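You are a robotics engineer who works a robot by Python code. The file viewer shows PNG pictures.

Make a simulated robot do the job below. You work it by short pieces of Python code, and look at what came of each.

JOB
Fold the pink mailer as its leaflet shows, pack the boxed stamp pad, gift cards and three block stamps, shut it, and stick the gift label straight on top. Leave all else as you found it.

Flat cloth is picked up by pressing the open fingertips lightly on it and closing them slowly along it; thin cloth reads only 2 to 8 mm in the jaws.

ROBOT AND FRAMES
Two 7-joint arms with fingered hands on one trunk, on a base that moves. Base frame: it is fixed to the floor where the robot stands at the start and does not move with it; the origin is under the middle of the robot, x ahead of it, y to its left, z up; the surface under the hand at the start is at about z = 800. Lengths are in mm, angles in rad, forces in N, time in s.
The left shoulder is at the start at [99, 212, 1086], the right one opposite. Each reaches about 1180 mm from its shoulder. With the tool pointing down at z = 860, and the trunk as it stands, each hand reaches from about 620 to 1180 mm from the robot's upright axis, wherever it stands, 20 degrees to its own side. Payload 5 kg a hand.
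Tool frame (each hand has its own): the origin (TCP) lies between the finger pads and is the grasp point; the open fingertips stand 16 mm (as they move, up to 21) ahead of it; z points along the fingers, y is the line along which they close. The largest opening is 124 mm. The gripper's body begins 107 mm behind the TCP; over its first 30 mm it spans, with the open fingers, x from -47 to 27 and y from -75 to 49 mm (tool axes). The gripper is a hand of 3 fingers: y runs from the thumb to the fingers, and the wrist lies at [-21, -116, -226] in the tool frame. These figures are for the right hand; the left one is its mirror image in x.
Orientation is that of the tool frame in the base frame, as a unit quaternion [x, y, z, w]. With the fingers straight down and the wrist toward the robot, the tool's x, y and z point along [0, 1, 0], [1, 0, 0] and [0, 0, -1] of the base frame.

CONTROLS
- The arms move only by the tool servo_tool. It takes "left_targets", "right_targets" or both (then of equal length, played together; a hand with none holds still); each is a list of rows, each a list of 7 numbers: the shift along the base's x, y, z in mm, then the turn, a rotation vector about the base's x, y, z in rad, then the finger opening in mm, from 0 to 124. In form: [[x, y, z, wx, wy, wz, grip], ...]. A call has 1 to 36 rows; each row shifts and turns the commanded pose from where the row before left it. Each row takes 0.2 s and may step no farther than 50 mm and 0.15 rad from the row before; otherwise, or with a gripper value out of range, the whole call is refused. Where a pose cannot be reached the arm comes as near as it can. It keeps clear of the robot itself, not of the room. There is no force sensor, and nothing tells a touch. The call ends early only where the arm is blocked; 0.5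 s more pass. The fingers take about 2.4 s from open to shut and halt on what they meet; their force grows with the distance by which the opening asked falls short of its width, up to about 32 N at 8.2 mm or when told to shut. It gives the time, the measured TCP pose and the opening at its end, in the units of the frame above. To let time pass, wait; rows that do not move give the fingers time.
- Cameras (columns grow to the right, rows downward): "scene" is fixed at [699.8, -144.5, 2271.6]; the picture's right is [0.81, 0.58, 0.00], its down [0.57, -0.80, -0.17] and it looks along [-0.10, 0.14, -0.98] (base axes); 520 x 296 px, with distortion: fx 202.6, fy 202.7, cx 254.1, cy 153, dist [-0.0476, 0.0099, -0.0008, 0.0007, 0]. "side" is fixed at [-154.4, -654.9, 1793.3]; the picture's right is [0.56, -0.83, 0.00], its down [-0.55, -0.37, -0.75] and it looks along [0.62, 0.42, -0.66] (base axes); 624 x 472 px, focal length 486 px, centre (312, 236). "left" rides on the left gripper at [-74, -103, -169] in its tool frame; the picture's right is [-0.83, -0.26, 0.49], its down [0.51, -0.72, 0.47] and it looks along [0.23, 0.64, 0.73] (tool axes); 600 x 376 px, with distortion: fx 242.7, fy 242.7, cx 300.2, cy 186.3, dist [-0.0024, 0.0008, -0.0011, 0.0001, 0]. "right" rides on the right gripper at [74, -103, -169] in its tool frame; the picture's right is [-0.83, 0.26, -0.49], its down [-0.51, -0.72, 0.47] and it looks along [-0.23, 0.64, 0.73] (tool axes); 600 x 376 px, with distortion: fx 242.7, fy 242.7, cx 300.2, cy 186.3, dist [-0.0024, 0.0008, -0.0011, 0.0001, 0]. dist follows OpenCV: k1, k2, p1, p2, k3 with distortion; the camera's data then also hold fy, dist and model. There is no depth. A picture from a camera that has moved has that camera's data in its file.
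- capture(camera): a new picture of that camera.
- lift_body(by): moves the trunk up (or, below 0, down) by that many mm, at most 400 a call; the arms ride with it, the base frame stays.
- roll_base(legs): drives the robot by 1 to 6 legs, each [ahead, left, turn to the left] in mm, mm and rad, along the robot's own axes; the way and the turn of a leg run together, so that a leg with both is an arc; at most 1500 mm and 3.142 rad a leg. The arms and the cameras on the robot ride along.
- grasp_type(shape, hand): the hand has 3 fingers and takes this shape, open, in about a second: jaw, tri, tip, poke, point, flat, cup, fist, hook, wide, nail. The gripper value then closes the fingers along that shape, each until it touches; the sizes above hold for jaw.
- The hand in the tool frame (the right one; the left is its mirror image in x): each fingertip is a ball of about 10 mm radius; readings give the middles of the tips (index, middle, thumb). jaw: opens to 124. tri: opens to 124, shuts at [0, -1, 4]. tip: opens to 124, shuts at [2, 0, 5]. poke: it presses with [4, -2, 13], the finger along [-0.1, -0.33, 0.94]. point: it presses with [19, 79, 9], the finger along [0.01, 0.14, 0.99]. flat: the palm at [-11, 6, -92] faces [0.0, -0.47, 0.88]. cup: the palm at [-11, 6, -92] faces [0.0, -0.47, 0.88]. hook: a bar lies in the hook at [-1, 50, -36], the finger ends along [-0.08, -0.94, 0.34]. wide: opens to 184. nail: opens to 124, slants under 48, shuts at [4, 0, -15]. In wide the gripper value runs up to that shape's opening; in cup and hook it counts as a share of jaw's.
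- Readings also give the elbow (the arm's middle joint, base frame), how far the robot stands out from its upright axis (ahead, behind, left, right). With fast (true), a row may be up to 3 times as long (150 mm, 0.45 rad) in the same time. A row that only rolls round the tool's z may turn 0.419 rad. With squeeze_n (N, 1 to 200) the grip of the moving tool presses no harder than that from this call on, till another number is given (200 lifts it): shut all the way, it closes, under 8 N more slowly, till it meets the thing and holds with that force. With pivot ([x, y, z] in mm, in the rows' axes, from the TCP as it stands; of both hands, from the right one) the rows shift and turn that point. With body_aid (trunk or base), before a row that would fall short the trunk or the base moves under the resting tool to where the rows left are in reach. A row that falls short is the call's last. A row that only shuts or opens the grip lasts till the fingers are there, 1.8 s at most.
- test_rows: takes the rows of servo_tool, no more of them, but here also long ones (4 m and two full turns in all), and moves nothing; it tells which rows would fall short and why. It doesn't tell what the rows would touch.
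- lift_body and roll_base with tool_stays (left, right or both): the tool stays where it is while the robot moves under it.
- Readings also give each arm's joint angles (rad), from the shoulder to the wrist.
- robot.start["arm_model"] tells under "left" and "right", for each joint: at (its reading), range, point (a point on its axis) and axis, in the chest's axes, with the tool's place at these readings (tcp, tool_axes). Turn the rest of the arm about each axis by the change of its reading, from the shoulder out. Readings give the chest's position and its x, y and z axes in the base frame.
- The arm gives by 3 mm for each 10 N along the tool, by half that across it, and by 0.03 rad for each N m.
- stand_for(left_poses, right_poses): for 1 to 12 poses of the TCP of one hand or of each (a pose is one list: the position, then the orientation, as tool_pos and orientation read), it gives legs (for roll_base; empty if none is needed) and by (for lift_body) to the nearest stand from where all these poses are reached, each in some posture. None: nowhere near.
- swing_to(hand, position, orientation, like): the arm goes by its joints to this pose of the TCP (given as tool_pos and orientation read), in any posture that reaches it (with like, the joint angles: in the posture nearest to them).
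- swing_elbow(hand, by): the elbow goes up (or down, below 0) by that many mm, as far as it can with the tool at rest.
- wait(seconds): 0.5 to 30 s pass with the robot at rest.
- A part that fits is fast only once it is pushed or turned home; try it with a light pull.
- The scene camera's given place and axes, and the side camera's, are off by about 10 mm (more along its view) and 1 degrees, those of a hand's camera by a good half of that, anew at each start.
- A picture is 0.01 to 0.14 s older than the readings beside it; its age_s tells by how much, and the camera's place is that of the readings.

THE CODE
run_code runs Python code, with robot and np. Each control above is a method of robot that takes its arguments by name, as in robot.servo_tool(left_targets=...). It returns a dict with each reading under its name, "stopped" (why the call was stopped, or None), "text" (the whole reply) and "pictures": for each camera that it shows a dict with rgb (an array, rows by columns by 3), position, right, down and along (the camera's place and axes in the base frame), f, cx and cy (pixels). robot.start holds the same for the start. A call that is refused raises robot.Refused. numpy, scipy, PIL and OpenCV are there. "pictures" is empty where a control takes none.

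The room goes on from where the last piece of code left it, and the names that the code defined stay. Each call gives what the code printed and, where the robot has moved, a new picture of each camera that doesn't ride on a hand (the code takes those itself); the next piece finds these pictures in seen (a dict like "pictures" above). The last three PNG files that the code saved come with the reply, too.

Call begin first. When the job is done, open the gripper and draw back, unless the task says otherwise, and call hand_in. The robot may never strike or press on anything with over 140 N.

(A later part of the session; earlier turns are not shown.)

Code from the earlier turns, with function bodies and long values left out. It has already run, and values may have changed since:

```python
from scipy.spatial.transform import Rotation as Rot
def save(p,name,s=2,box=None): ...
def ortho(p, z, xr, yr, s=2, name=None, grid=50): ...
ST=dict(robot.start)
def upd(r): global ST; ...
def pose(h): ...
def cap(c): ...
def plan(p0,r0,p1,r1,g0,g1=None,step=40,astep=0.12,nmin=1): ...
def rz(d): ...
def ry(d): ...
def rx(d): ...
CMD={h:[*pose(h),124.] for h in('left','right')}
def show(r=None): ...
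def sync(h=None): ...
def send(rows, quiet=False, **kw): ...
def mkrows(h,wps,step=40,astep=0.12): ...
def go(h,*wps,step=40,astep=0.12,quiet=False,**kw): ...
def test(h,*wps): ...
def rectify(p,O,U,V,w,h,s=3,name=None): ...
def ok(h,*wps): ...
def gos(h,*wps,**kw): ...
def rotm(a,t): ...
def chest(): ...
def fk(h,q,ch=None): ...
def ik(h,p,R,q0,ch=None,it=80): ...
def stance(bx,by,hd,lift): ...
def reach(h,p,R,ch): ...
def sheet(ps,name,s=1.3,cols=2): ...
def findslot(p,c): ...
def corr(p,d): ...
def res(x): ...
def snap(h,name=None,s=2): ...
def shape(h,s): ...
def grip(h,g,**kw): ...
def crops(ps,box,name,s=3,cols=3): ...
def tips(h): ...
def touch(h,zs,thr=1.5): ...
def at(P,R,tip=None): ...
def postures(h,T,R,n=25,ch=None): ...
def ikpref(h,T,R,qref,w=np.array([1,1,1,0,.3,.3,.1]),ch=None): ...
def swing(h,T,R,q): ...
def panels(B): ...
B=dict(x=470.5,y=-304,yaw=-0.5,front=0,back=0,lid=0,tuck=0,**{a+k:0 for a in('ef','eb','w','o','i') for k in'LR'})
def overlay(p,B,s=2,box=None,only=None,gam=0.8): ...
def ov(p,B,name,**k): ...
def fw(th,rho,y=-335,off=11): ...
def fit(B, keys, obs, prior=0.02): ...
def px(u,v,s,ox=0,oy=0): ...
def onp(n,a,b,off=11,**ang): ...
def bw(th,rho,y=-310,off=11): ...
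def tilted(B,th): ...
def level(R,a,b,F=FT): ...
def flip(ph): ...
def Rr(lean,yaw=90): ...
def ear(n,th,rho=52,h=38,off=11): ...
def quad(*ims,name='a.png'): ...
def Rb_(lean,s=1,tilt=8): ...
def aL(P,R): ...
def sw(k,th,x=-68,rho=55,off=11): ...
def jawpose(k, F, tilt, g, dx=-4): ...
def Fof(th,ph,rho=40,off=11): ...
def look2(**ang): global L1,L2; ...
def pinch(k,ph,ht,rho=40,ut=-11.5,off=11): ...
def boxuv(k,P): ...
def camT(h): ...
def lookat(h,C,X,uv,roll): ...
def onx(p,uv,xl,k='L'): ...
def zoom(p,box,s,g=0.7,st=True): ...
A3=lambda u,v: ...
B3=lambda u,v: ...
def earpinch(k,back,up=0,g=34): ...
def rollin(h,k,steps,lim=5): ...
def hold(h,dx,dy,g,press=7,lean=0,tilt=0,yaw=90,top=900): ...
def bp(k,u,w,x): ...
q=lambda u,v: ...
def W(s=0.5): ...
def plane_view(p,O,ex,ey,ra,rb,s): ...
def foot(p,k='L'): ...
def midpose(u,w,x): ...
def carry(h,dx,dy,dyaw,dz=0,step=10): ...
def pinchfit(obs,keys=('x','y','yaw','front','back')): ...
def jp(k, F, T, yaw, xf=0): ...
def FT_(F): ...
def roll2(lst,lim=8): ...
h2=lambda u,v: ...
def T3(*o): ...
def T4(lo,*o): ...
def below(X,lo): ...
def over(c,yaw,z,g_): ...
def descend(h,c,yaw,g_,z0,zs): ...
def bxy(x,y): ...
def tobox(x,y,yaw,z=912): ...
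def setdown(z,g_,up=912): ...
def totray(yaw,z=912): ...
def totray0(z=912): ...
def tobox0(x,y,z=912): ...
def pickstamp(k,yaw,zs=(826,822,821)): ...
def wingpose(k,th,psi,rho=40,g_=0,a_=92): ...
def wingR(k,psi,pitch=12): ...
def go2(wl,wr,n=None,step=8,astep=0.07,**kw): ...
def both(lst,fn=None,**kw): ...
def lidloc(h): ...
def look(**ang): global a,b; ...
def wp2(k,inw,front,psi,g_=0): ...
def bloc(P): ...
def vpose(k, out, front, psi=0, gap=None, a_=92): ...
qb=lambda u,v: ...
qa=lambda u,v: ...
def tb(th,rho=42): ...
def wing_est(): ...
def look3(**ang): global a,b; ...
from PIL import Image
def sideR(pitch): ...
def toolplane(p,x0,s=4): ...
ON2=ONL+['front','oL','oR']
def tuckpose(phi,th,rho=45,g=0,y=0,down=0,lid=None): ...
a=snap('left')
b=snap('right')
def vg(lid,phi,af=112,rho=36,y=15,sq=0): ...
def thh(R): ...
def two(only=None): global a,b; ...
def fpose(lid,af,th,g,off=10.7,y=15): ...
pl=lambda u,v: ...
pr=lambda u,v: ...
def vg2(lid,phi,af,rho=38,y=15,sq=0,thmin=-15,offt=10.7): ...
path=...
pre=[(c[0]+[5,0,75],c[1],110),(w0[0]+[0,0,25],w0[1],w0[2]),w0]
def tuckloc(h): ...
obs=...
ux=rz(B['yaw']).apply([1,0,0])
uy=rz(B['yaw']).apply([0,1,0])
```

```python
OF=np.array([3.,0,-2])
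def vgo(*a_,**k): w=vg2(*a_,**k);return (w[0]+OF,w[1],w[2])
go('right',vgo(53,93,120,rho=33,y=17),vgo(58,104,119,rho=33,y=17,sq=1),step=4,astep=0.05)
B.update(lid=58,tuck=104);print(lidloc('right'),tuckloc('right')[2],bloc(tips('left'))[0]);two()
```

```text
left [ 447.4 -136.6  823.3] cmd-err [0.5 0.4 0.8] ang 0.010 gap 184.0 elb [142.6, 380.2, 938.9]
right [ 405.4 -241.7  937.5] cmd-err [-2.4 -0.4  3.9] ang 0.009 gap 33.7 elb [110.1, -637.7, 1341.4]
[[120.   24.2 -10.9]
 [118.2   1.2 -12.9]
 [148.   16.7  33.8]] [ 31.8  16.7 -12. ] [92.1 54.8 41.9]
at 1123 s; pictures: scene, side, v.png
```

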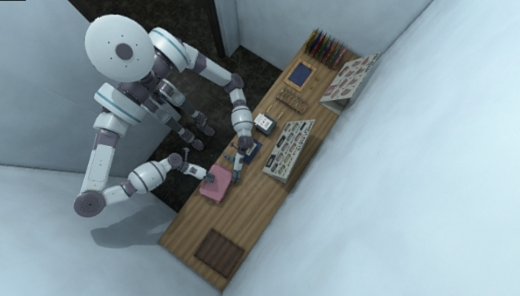

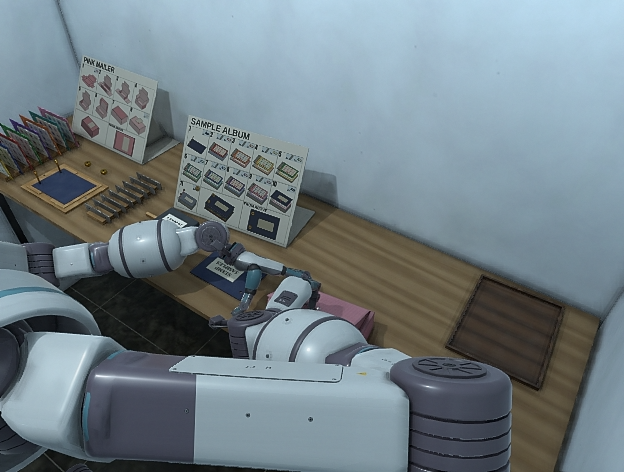

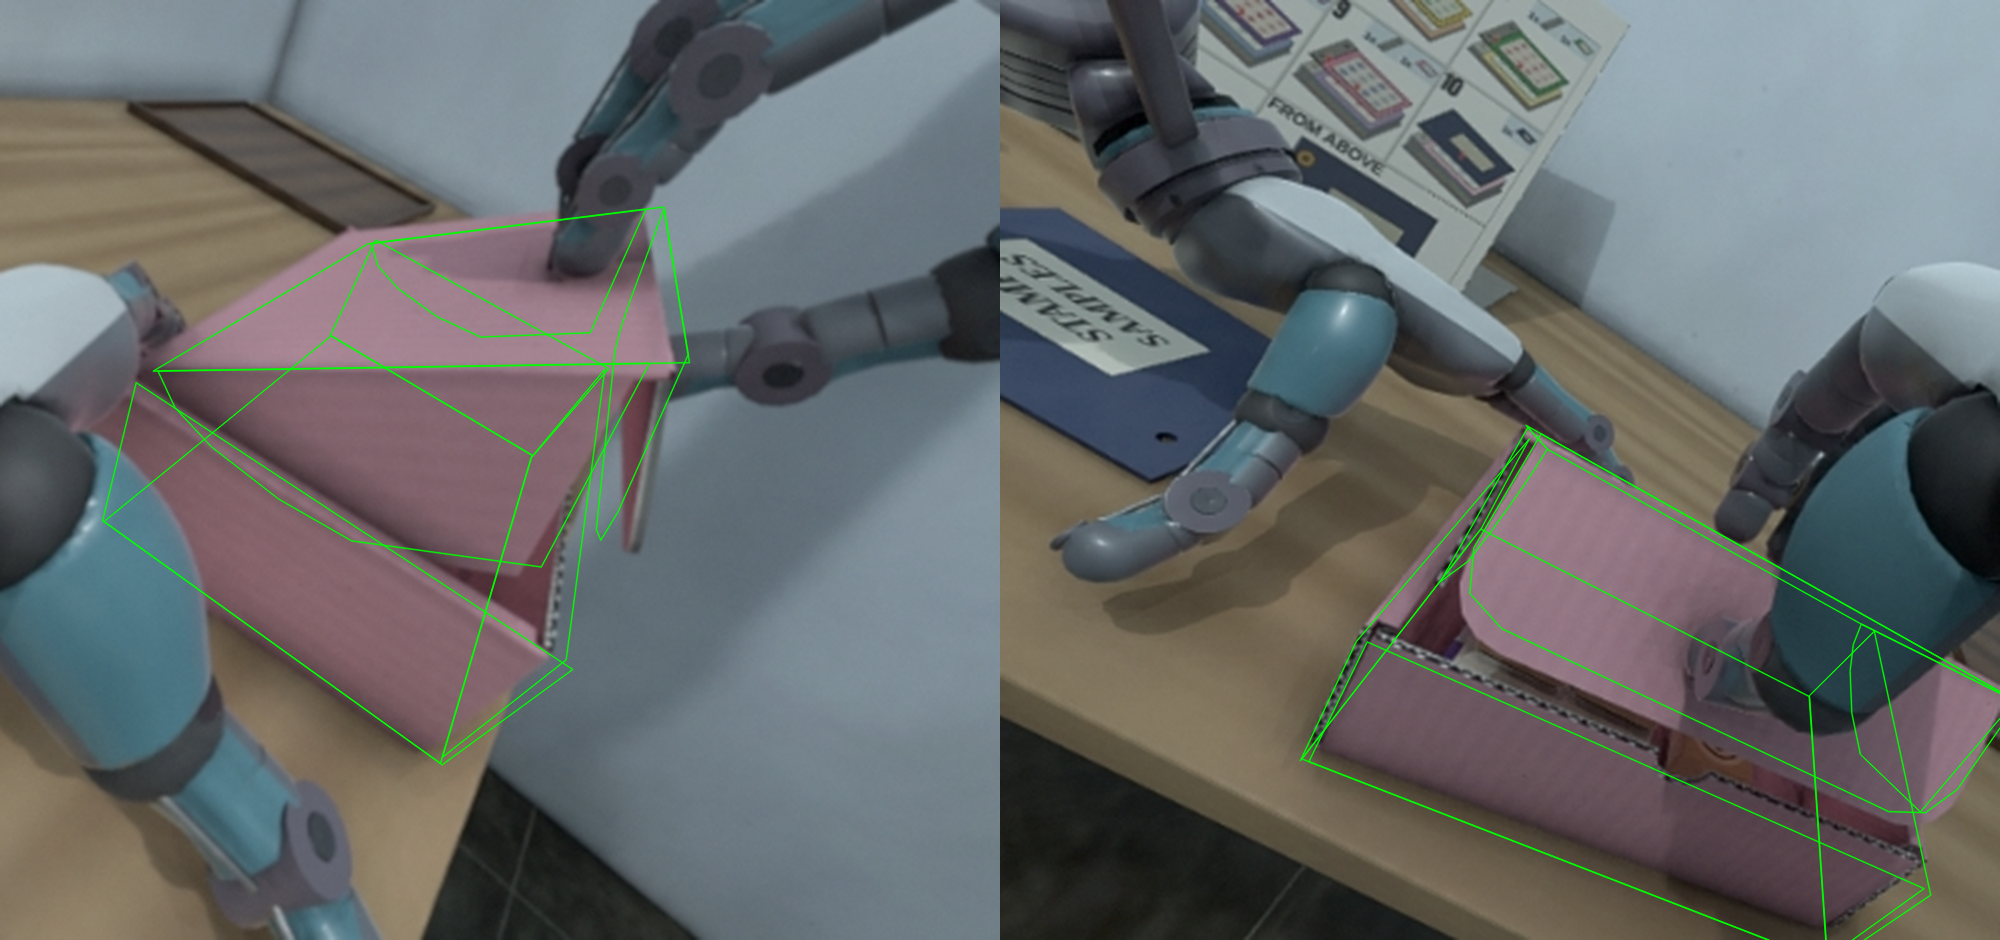

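```python
def refit(obs,keys=('x','y','yaw','lid','tuck')):
    global ux,uy
    fit(B,list(keys),obs);print(lidloc('right'),tuckloc('right')[2],bloc(tips('left'))[:2])
    print('tuck tip',bloc(onp('tuck',62,0,0)))
    ux=rz(B['yaw']).apply([1,0,0]);uy=rz(B['yaw']).apply([0,1,0])
    Image.fromarray(np.hstack([overlay(a,B,2.5,box=(200,0,600,376),only=ON2),overlay(b,B,2.5,box=(0,0,400,376),only=ON2)])).save('v.png')
obs=[(a,'wL',(117,58),pl(517,574)),(a,'front',(-67.5,113),pl(549,648)),(a,'base',(-74.3,115.5),pl(430,755)),(a,'tuck',(62,80),pl(632,551)),(a,'lid',(144,105),pl(672,372)),(a,'lid',(144,-105),pl(643,209)),(a,'lid',(0,-105),pl(352,231)),
(b,'lid',(144,105),pr(1532,438)),(b,'front',(-67.5,113),pr(1374,632)),(b,'front',(-67.5,-113),pr(1921,858)),(b,'base',(-74.3,-115.5),pr(1826,926)),(b,'base',(-74.3,115.5),pr(1316,742)),(b,'wL',(117,58),pr(1439,584)),(b,'tuck',((62,-80),(62,80)),pr(1620,704))]
refit(obs)
```

```text
{'x': 456.7, 'y': -251.8, 'yaw': 7.3, 'lid': 60.2, 'tuck': 88.6} res [-0.1 -2.2  1.2 -0.   0.  -0.7  0.2 -3.  -2.7  1.8 -1.5 -0.4 -1.4  1.8 -4.3 -1.4  1.3  0.5 -0.9  0.3  0.1  2.8 -1.7  2.9  0.9 -0.   0.3]
[[125.6  23.4 -11.8]
 [124.3   0.4 -13.4]
 [155.4  17.5  31.8]] [ 32.1  17.5 -10.7] [[85.9 50.4 41.9]
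 [93.4 60.6 22.5]]
tuck tip [[-80.6  -0.   89.6]]
at 1123 s; pictures: v.png
```

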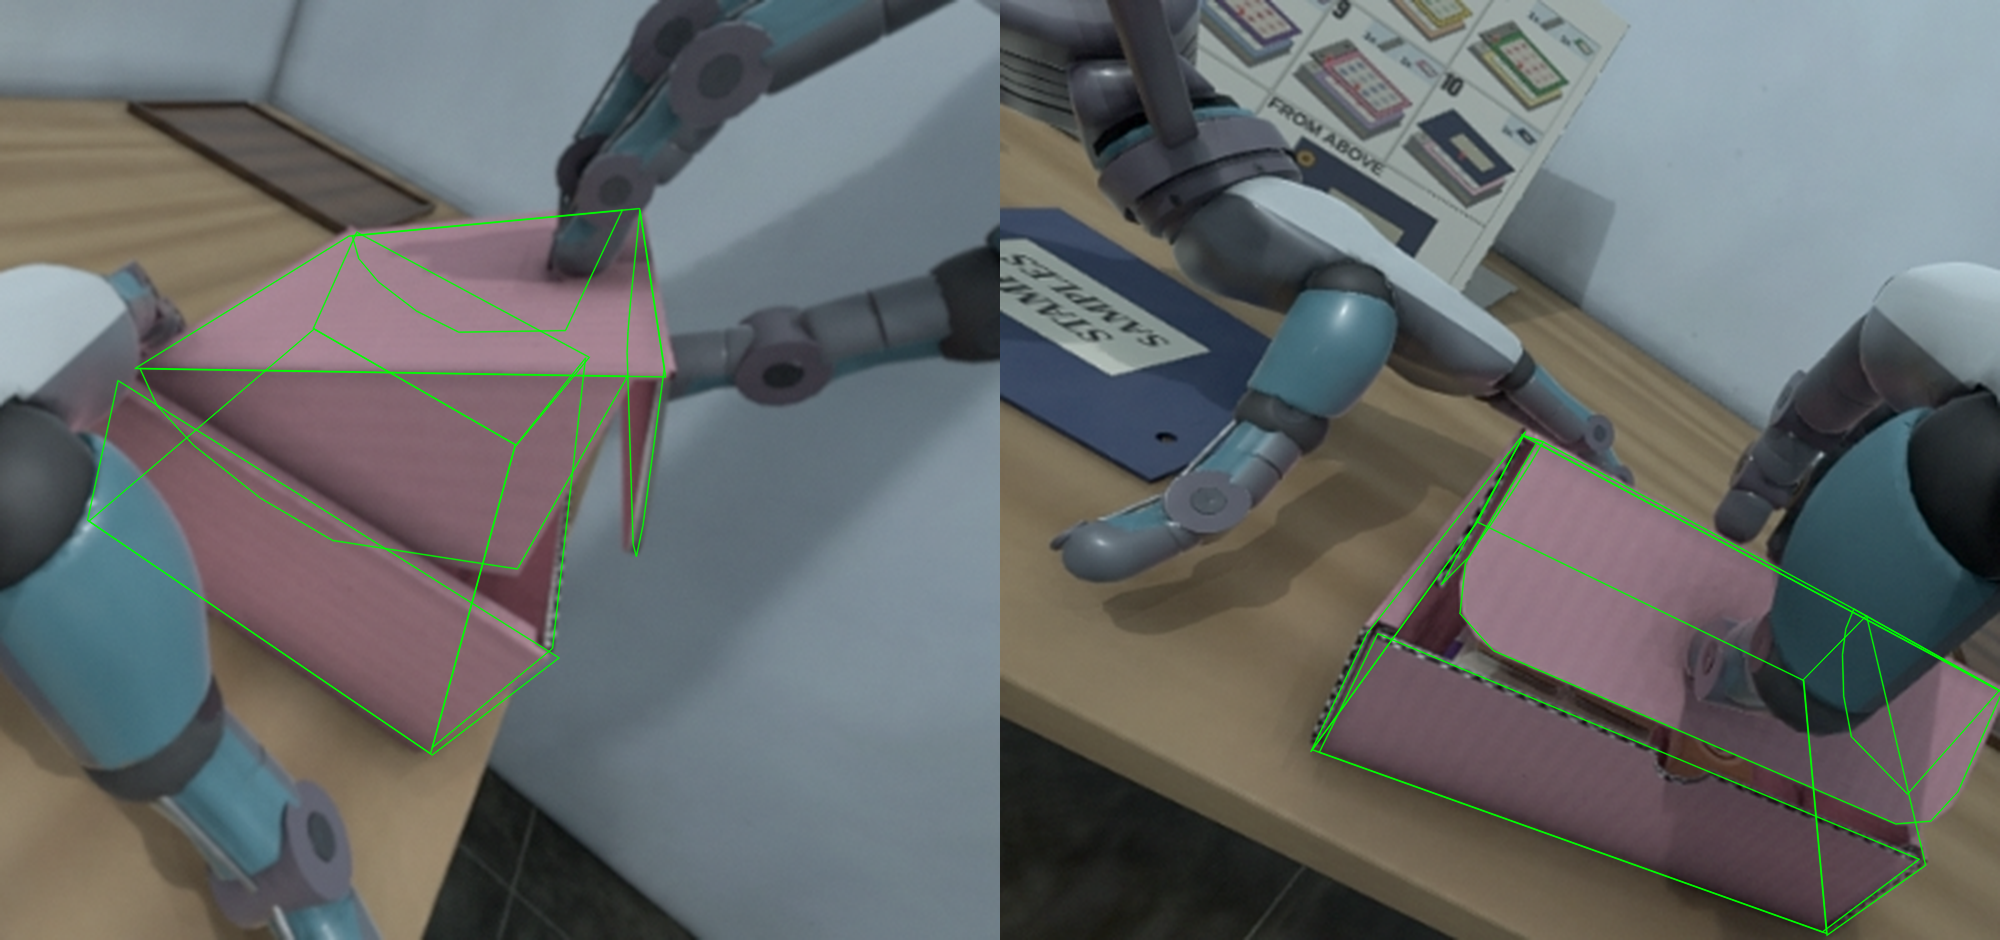

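```python
wr=vgo(60,101,124,rho=32,y=17,sq=3)
wl=(CMD['left'][0]-5*ux-1.5*uy,CMD['left'][1],184)
print(wr[0]-CMD['right'][0],wr[2],CMD['right'][2],thh(wr[1]),thh(CMD['right'][1]))
go2([wl],[wr],step=2.5,astep=0.04)
B.update(tuck=100);print(lidloc('right'),tuckloc('right')[2],bloc(tips('left'))[:2],ST['left_fingertips']);two()
```

```text
[ 2.3  0.2 -1.9] 27.445918164108242 31.94842021598688 29.64469830056634 25.394030832410817
[[124.8  26.2  -9.3]
 [123.    2.  -11.1]
 [149.6  17.3  33.1]] [ 31.6  17.3 -11.2] [[82.7 50.6 42.7]
 [92.3 61.2 24. ]] [[-8.5, 101.6, -19.7], [15.0, 100.9, -18.5], [0.2, -102.4, -19.3]]
at 1124 s; pictures: scene, side, v.png
```

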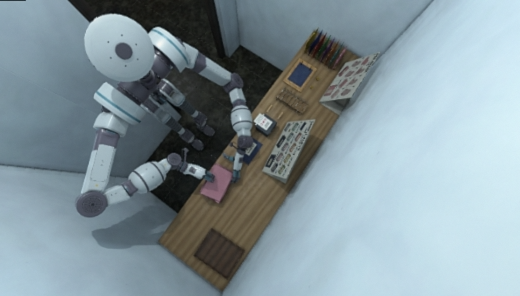

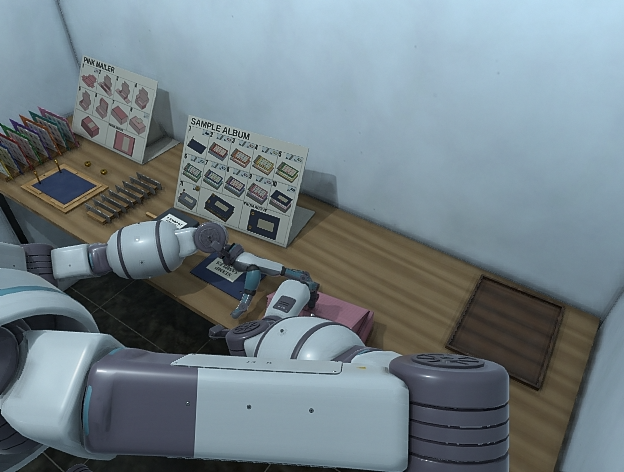

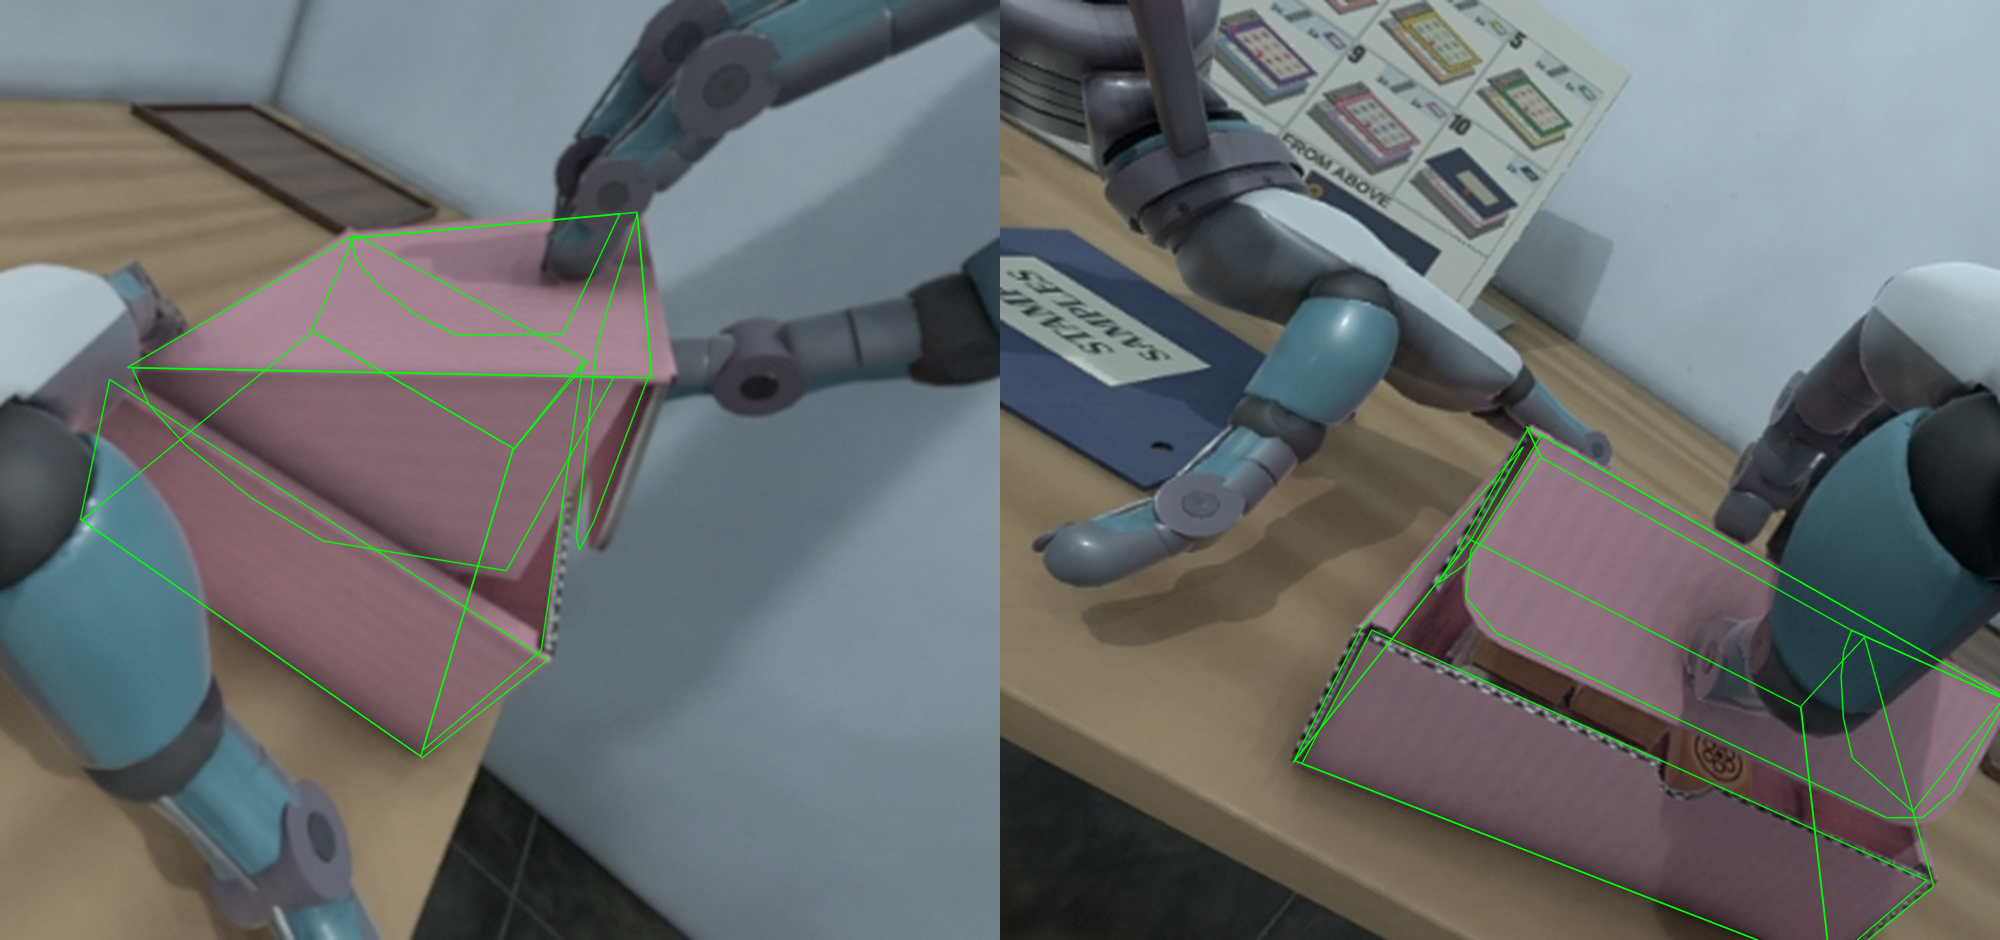

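```python
obs=[(a,'wL',(117,58),pl(518,579)),(a,'front',(-67.5,113),pl(551,655)),(a,'base',(-74.3,115.5),pl(430,760)),(a,'tuck',(62,80),pl(596,548)),(a,'lid',(144,105),pl(672,378)),(a,'lid',(144,-105),pl(638,211)),(a,'lid',(0,-105),pl(350,232)),
(b,'lid',(144,105),pr(1532,431)),(b,'front',(-67.5,113),pr(1370,634)),(b,'front',(-67.5,-113),pr(1931,882)),(b,'base',(-74.3,115.5),pr(1296,760)),(b,'wL',(117,58),pr(1437,588)),(b,'tuck',((62,-80),(62,80)),pr(1620,697))]
refit(obs,('x','y','yaw','lid','tuck','front'))
print('front top',bloc(onp('front',-67.5,0,0)))
```

```text
{'x': 454.6, 'y': -252.5, 'yaw': 7.9, 'lid': 60.0, 'tuck': 97.4, 'front': 91.3} res [-0.2 -2.3 -0.3 -0.7 -0.3 -0.4  0.3 -2.5 -2.6  1.   0.4  0.1 -0.7  2.9 -2.3 -0.6 -0.1  1.2 -0.9  0.2 -2.   3.8  0.1 -0.2  0.9]
[[122.8  26.8 -10. ]
 [121.2   2.6 -11.7]
 [147.4  18.3  32.5]] [31.8 18.3 -7.6] [[85.3 50.2 42.7]
 [95.  60.7 24. ]]
tuck tip [[-72.1   0.   85.8]]
front top [[-72.7   0.   67.5]]
at 1124 s; pictures: v.png
```

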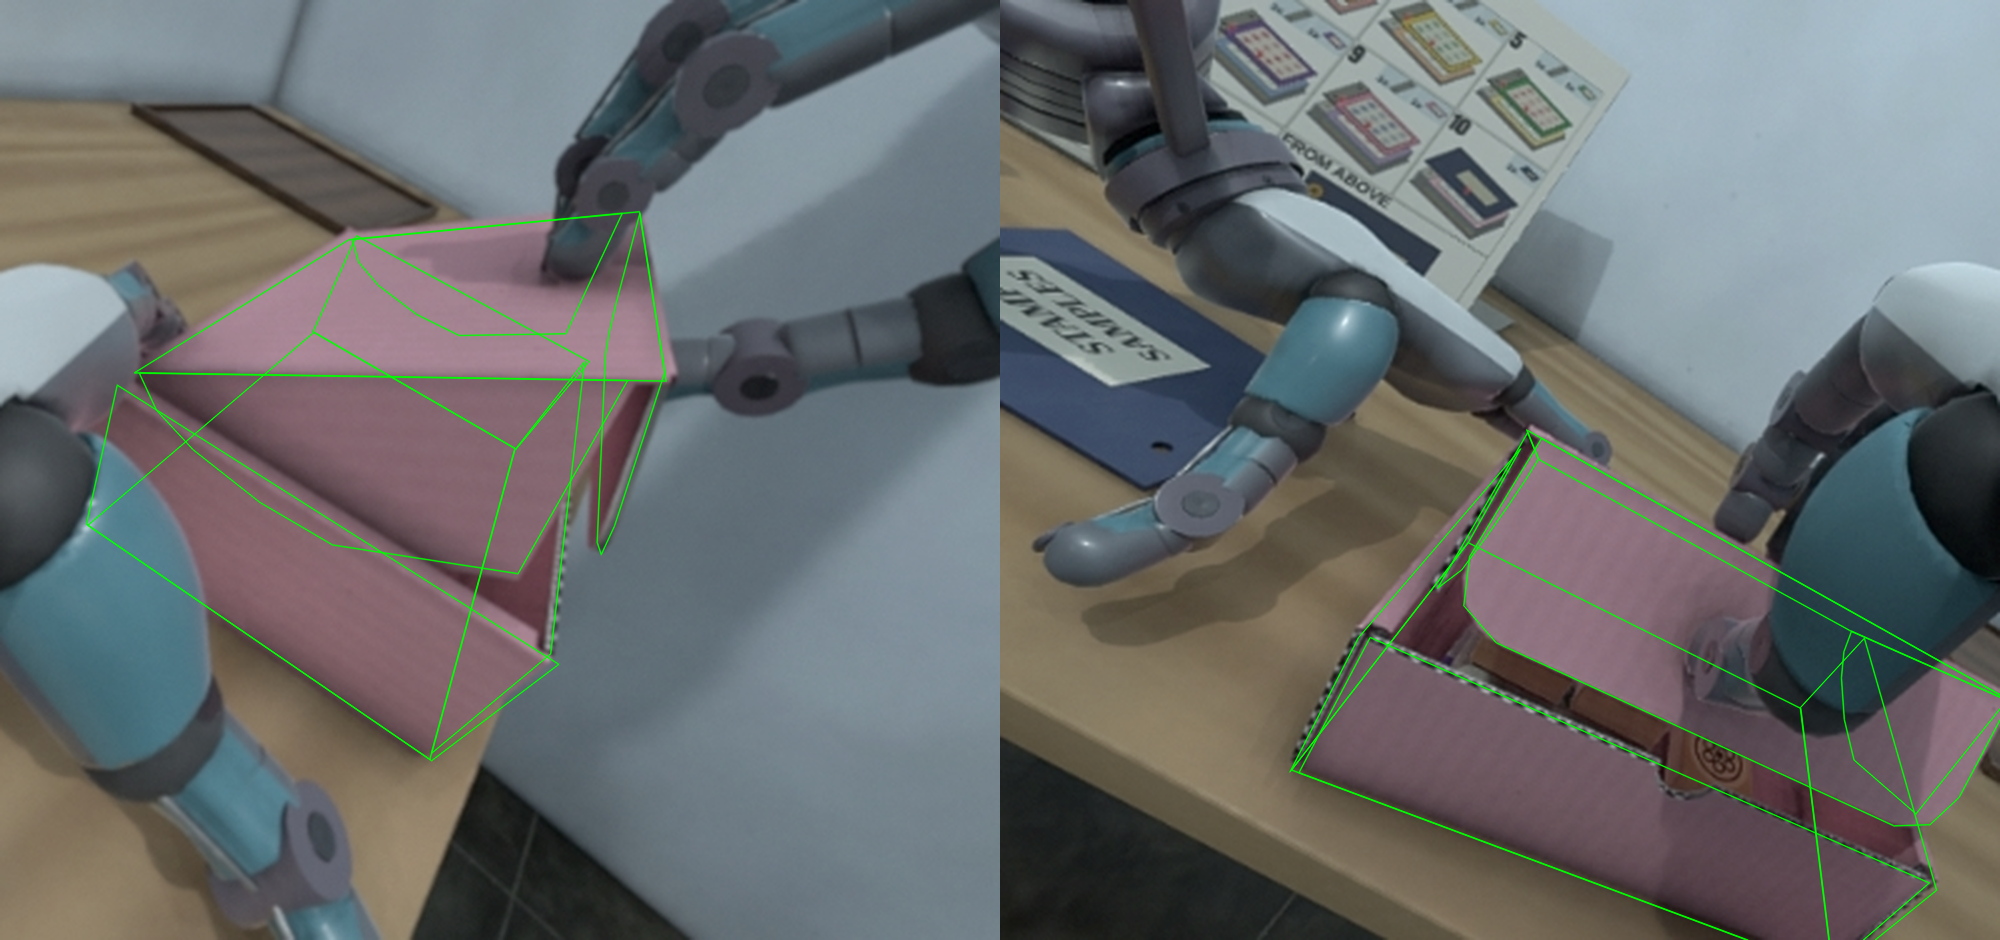

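```python
def lidrot(d,w=None):
    w=w or CMD['right'];H=panels(B)['lid'][2];Q=Rot.from_rotvec(-uy*np.radians(d))
    return (H+Q.apply(w[0]-H),Q*w[1],w[2])
wr=lidrot(4.5);wr=(wr[0]+1.5*ux,wr[1],wr[2])
print(wr[0]-CMD['right'][0],thh(wr[1]))
wl=(CMD['left'][0]-2.5*ux-1*uy,CMD['left'][1],184)
go2([wl],[wr],step=2.5,astep=0.04)
B.update(tuck=102,lid=64.5);print(lidloc('right'),tuckloc('right')[2],bloc(tips('left'))[:2]);two()
Image.fromarray(zoom(a,(370,130,490,290),7)).save('w.png')
```

```text
[-3.  -0.4 -9.5] 34.143620759009046
[[121.4  27.5 -10.4]
 [119.7   3.3 -12.1]
 [145.4  18.5  30.2]] [29.2 18.5 -7.7] [[79.8 48.9 43.6]
 [92.1 59.3 24.9]]
at 1126 s; pictures: scene, side, v.png, w.png
```

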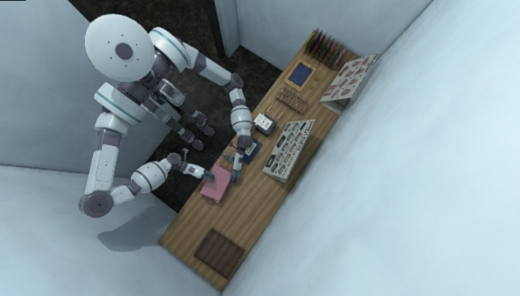

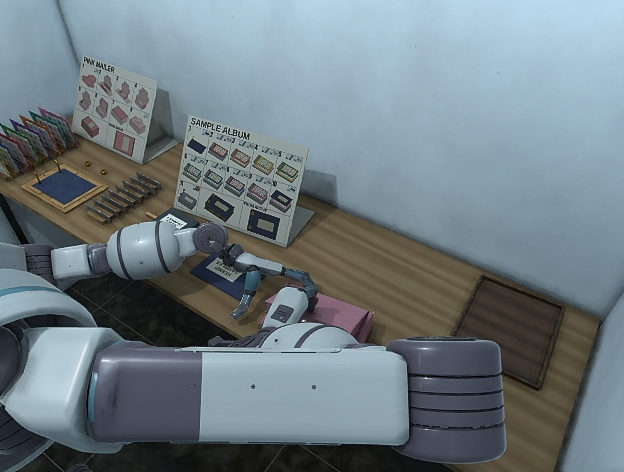

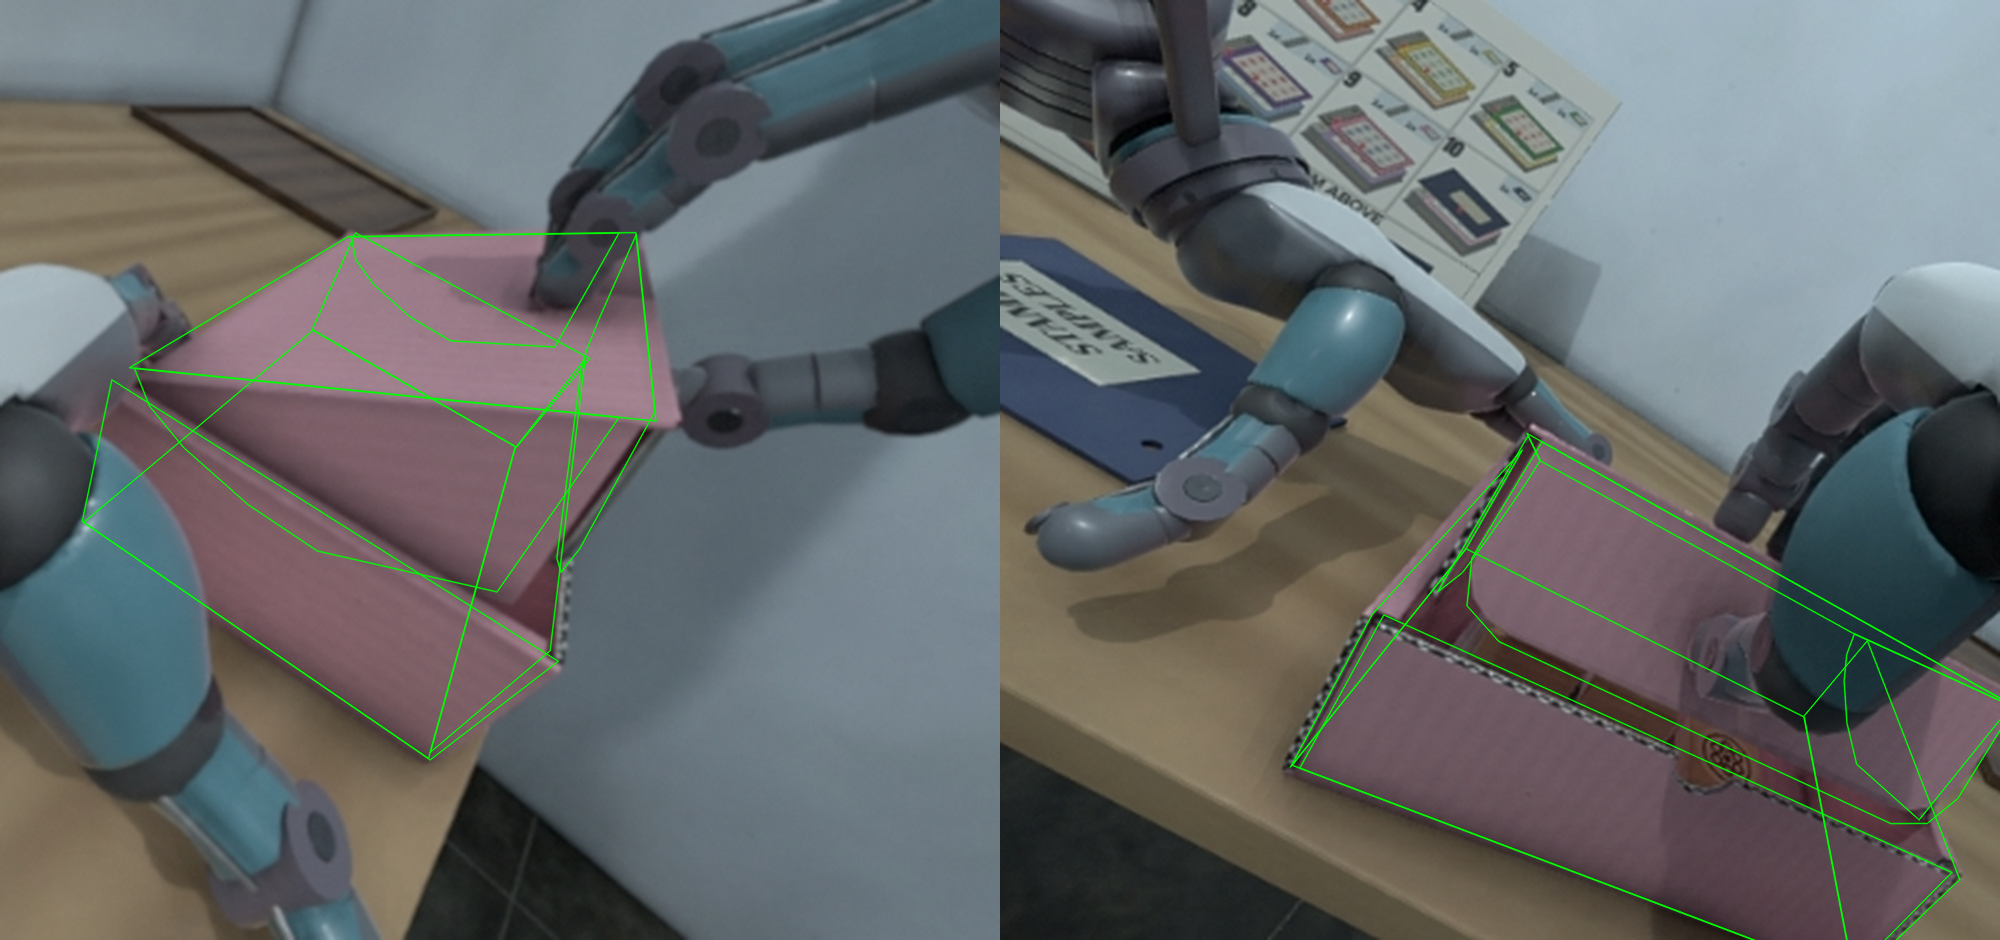

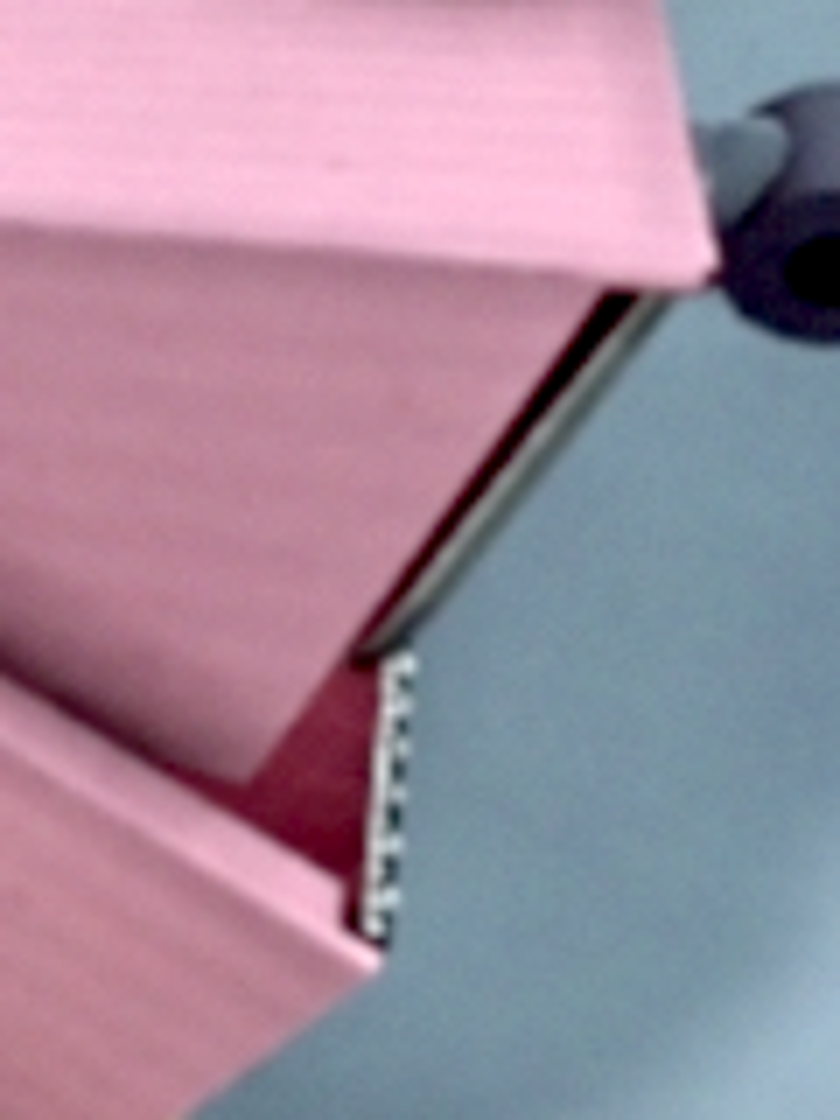

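```python
w1=lidrot(4.5);w2=lidrot(9)
wl1=(CMD['left'][0]+2*ux,CMD['left'][1],184);wl2=(CMD['left'][0]+3.5*ux,CMD['left'][1],184)
print(ok('right',w1,w2))
go2([wl1,wl2],[w1,w2],step=3,astep=0.04)
B.update(tuck=102,lid=73.5);print(lidloc('right'),tuckloc('right')[2],bloc(tips('right')),bloc(tips('left'))[:2]);two()
print(ST['right_joint angles'])
```

```text
True
[[120.5  26.2 -11.4]
 [118.8   2.  -13. ]
 [145.   18.2  29.5]] [28.6 18.2 -7.1] [[-35.2  26.2 115.2]
 [-33.    2.  116.2]
 [-71.1  18.2  83.9]] [[82.7 49.  41.4]
 [93.6 59.3 22.5]]
[-1.044, 2.196, 0.346, 2.344, -0.735, -1.442, 2.342]
at 1128 s; pictures: scene, side, v.png
```

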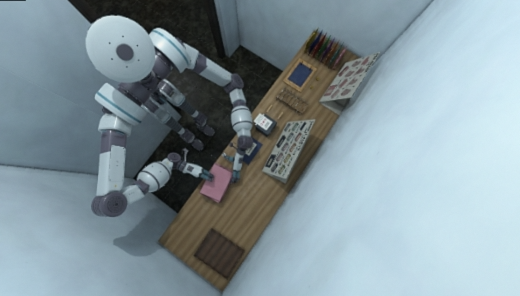

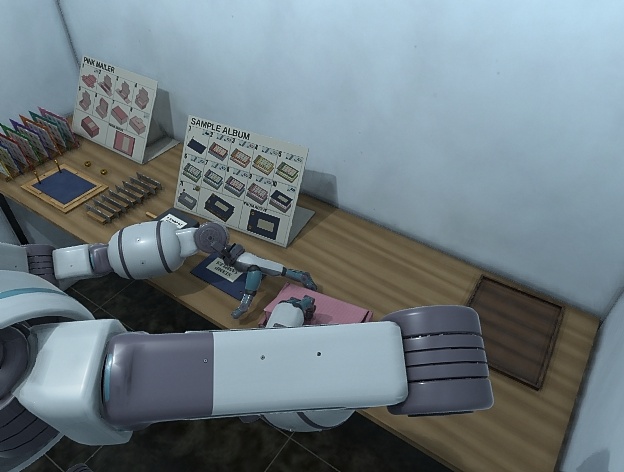

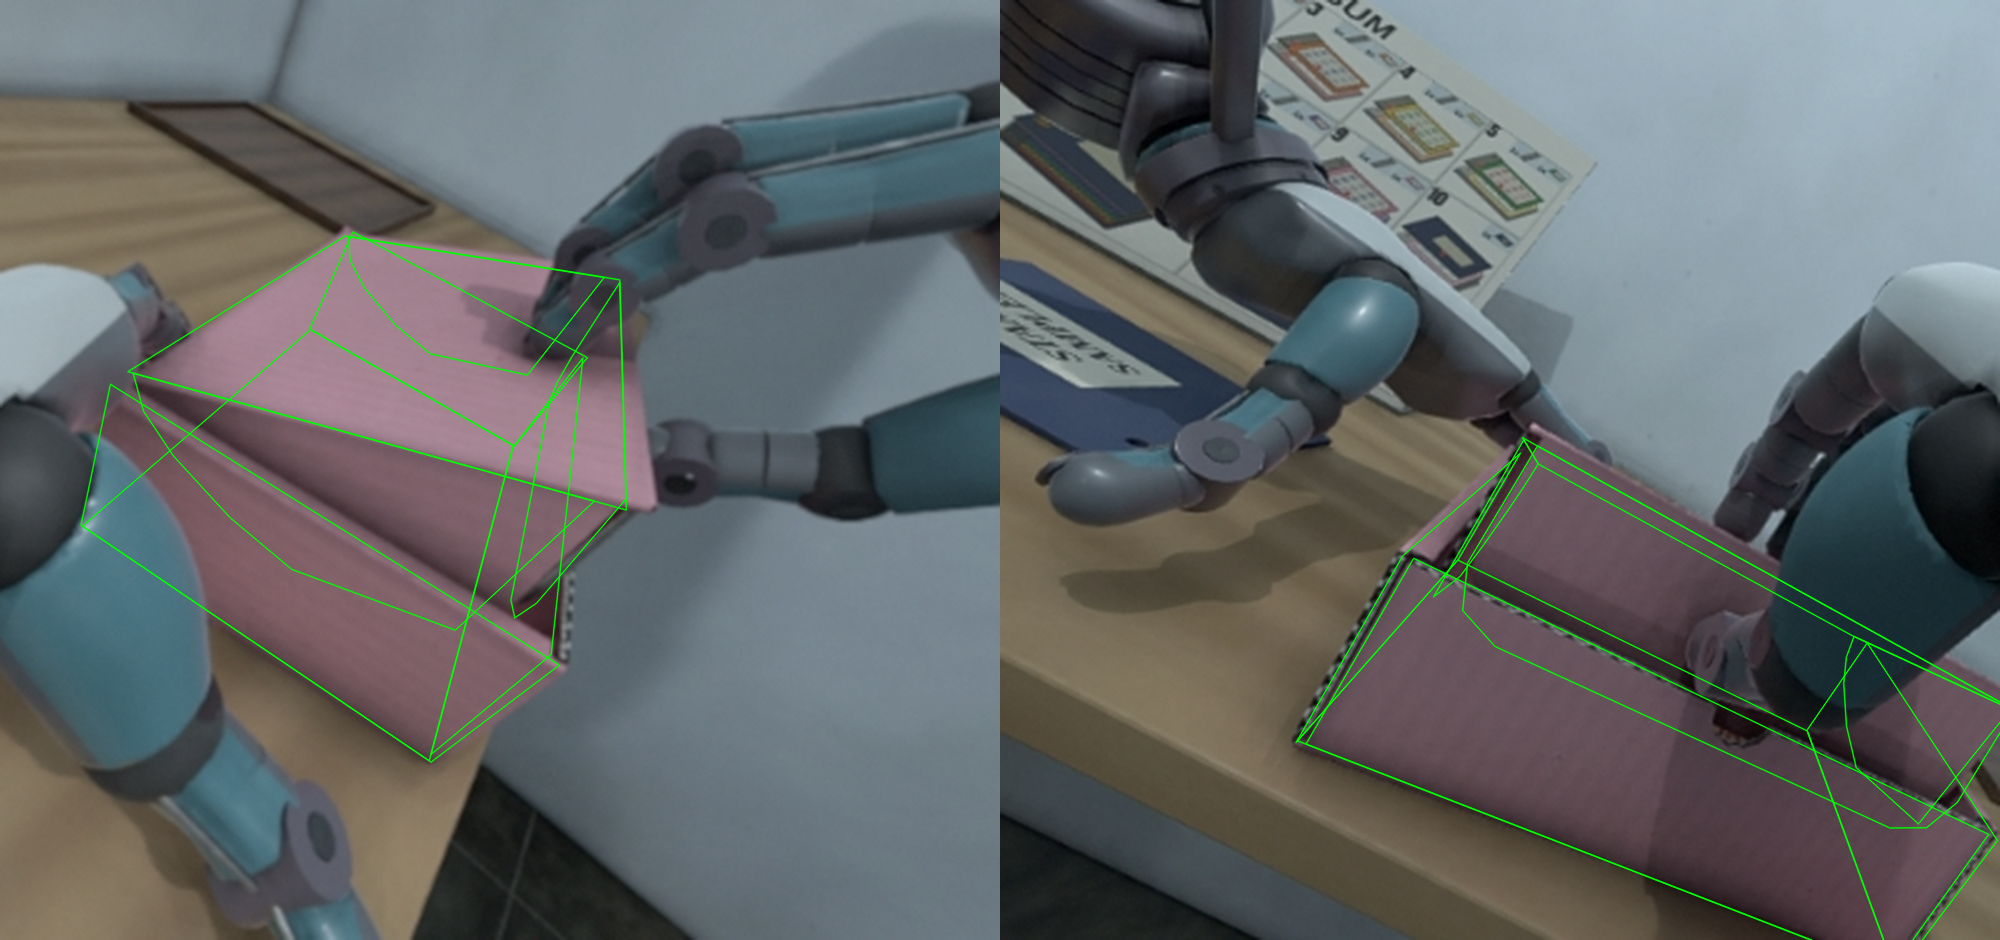

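```python
def keepF(th,g,dF=np.zeros(3)):
    P,R,g0=CMD['right'];F=P+R.apply([0,g0/2+10,4.5])+dF
    Rn=Rot.from_rotvec(-uy*np.radians(th-thh(R)))*R
    return (F-Rn.apply([0,g/2+10,4.5]),Rn,g)
print(thh(CMD['right'][1]),CMD['right'][2])
w1=keepF(36,38,np.array([0,0,-1.5]));w2=keepF(32,50,np.array([0,0,-2.5]));w3=keepF(33,66,np.array([0,0,-3]))
L0=CMD['left']
go2([(L0[0]+3*ux,L0[1],184),(L0[0]+6*ux,L0[1],184),(L0[0]+7*ux,L0[1],184)],[w1,w2,w3],step=3,astep=0.04)
show();print(bloc(tips('right')),bloc(tips('left'))[:2]);B.update(tuck=96,lid=74);two()
```

```text
43.143620759009046 27.445918164108242
left [ 449.4 -139.2  822.8] cmd-err [-0.8 -0.1  0.3] ang 0.006 gap 183.9 elb [145.3, 375.6, 939.2]
right [ 381.1 -243.4  894.8] cmd-err [-1.3  1.3  2. ] ang 0.010 gap 67.3 elb [172.8, -596.2, 1347.3]
[[ -31.    28.1  112.7]
 [ -31.7    2.7  113.4]
 [-107.2   19.8   66.4]] [[86.3 46.4 40.4]
 [97.3 56.6 21.5]]
at 1130 s; pictures: scene, side, v.png
```

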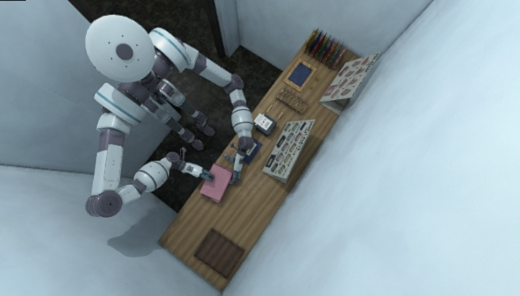

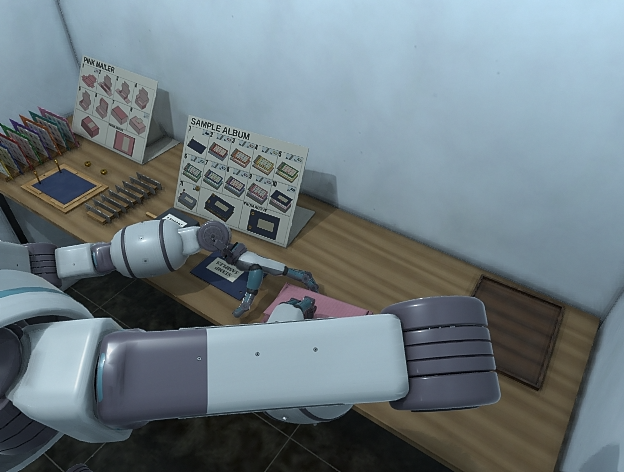

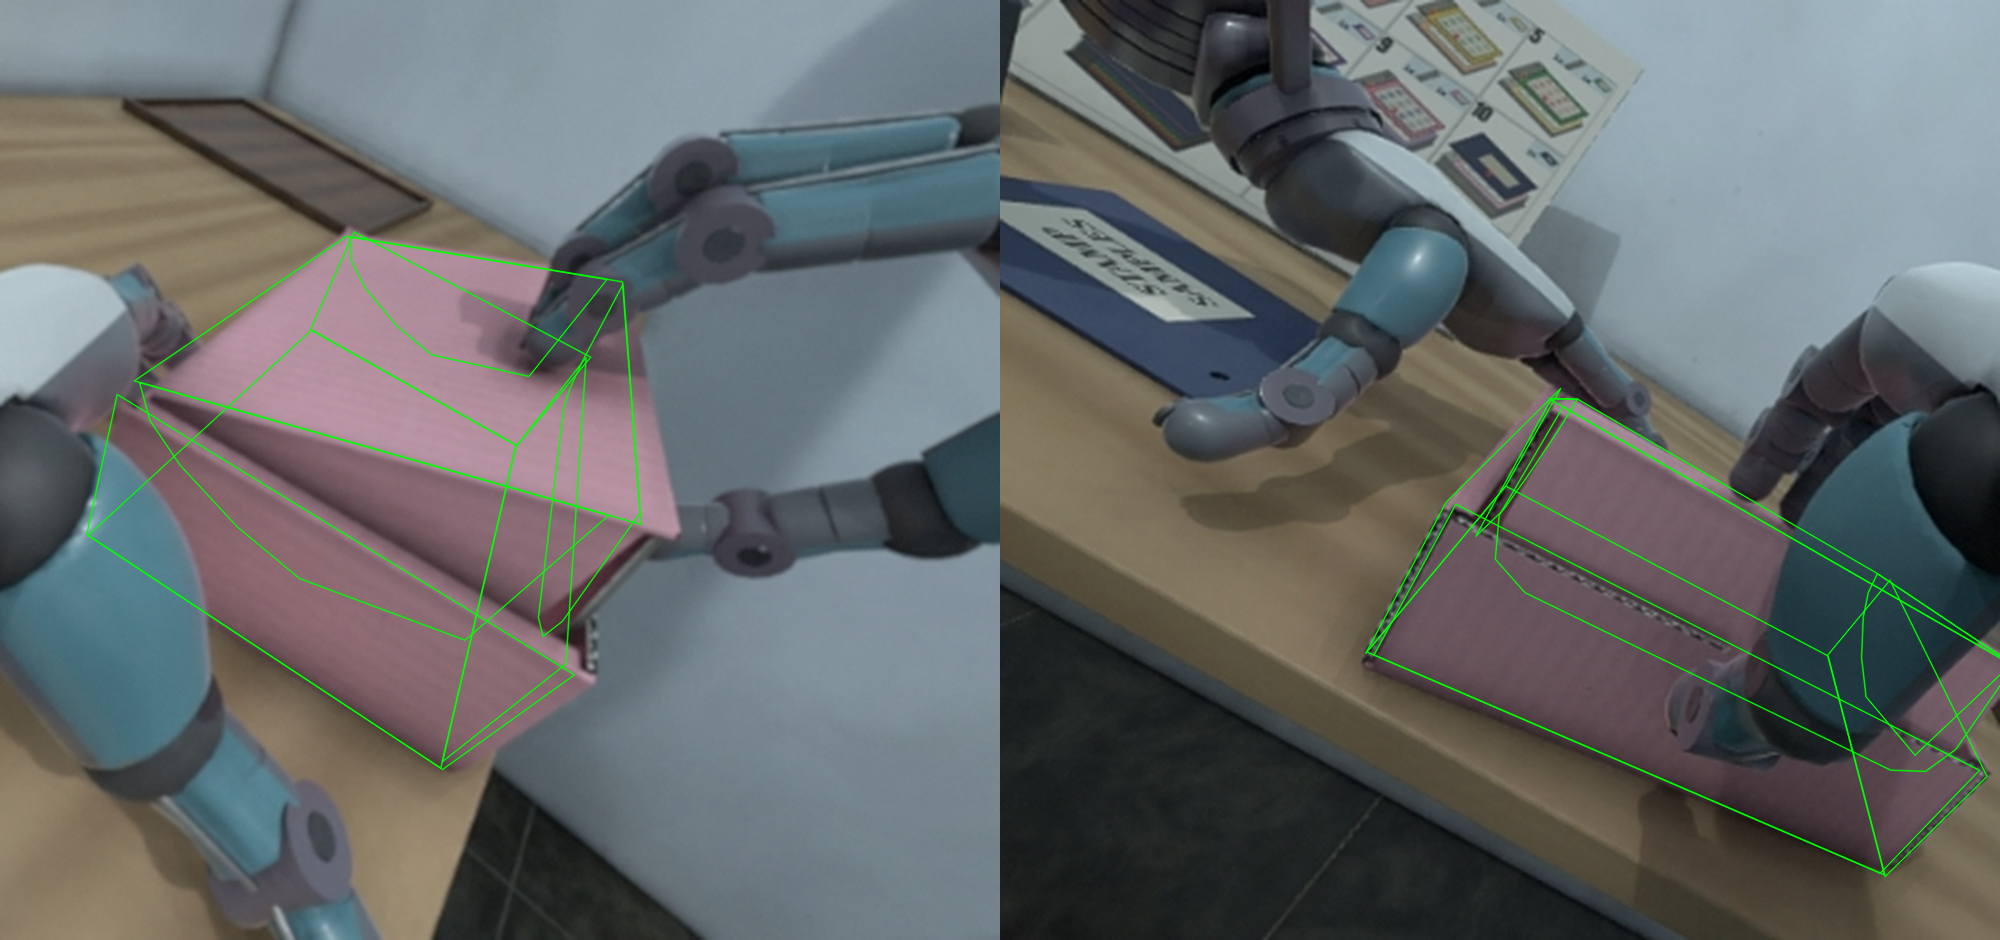

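```python
B['x']-=3.5;B['y']-=0.5
ws=[keepF(33,66,-3.5*ux+[0,0,-11]),keepF(33,66,-6*ux+[0,0,-22]),keepF(33,66,-7*ux+[0,0,-29])]
gos('right',*ws,step=4)
print(bloc(tips('right')));B.update(tuck=90,lid=88);two()
```

```text
left [ 449.3 -138.7  822.7] cmd-err [-0.9  0.4  0.2] ang 0.006 gap 183.9 elb [145.3, 375.6, 939.2]
right [ 376.7 -245.3  866. ] cmd-err [1.3 0.4 2.2] ang 0.009 gap 66.1 elb [187.0, -588.4, 1323.7]
[[ -33.    26.1   82.2]
 [ -34.8    1.6   83.8]
 [-108.2   18.5   37.5]]
at 1133 s; pictures: scene, side, v.png
```

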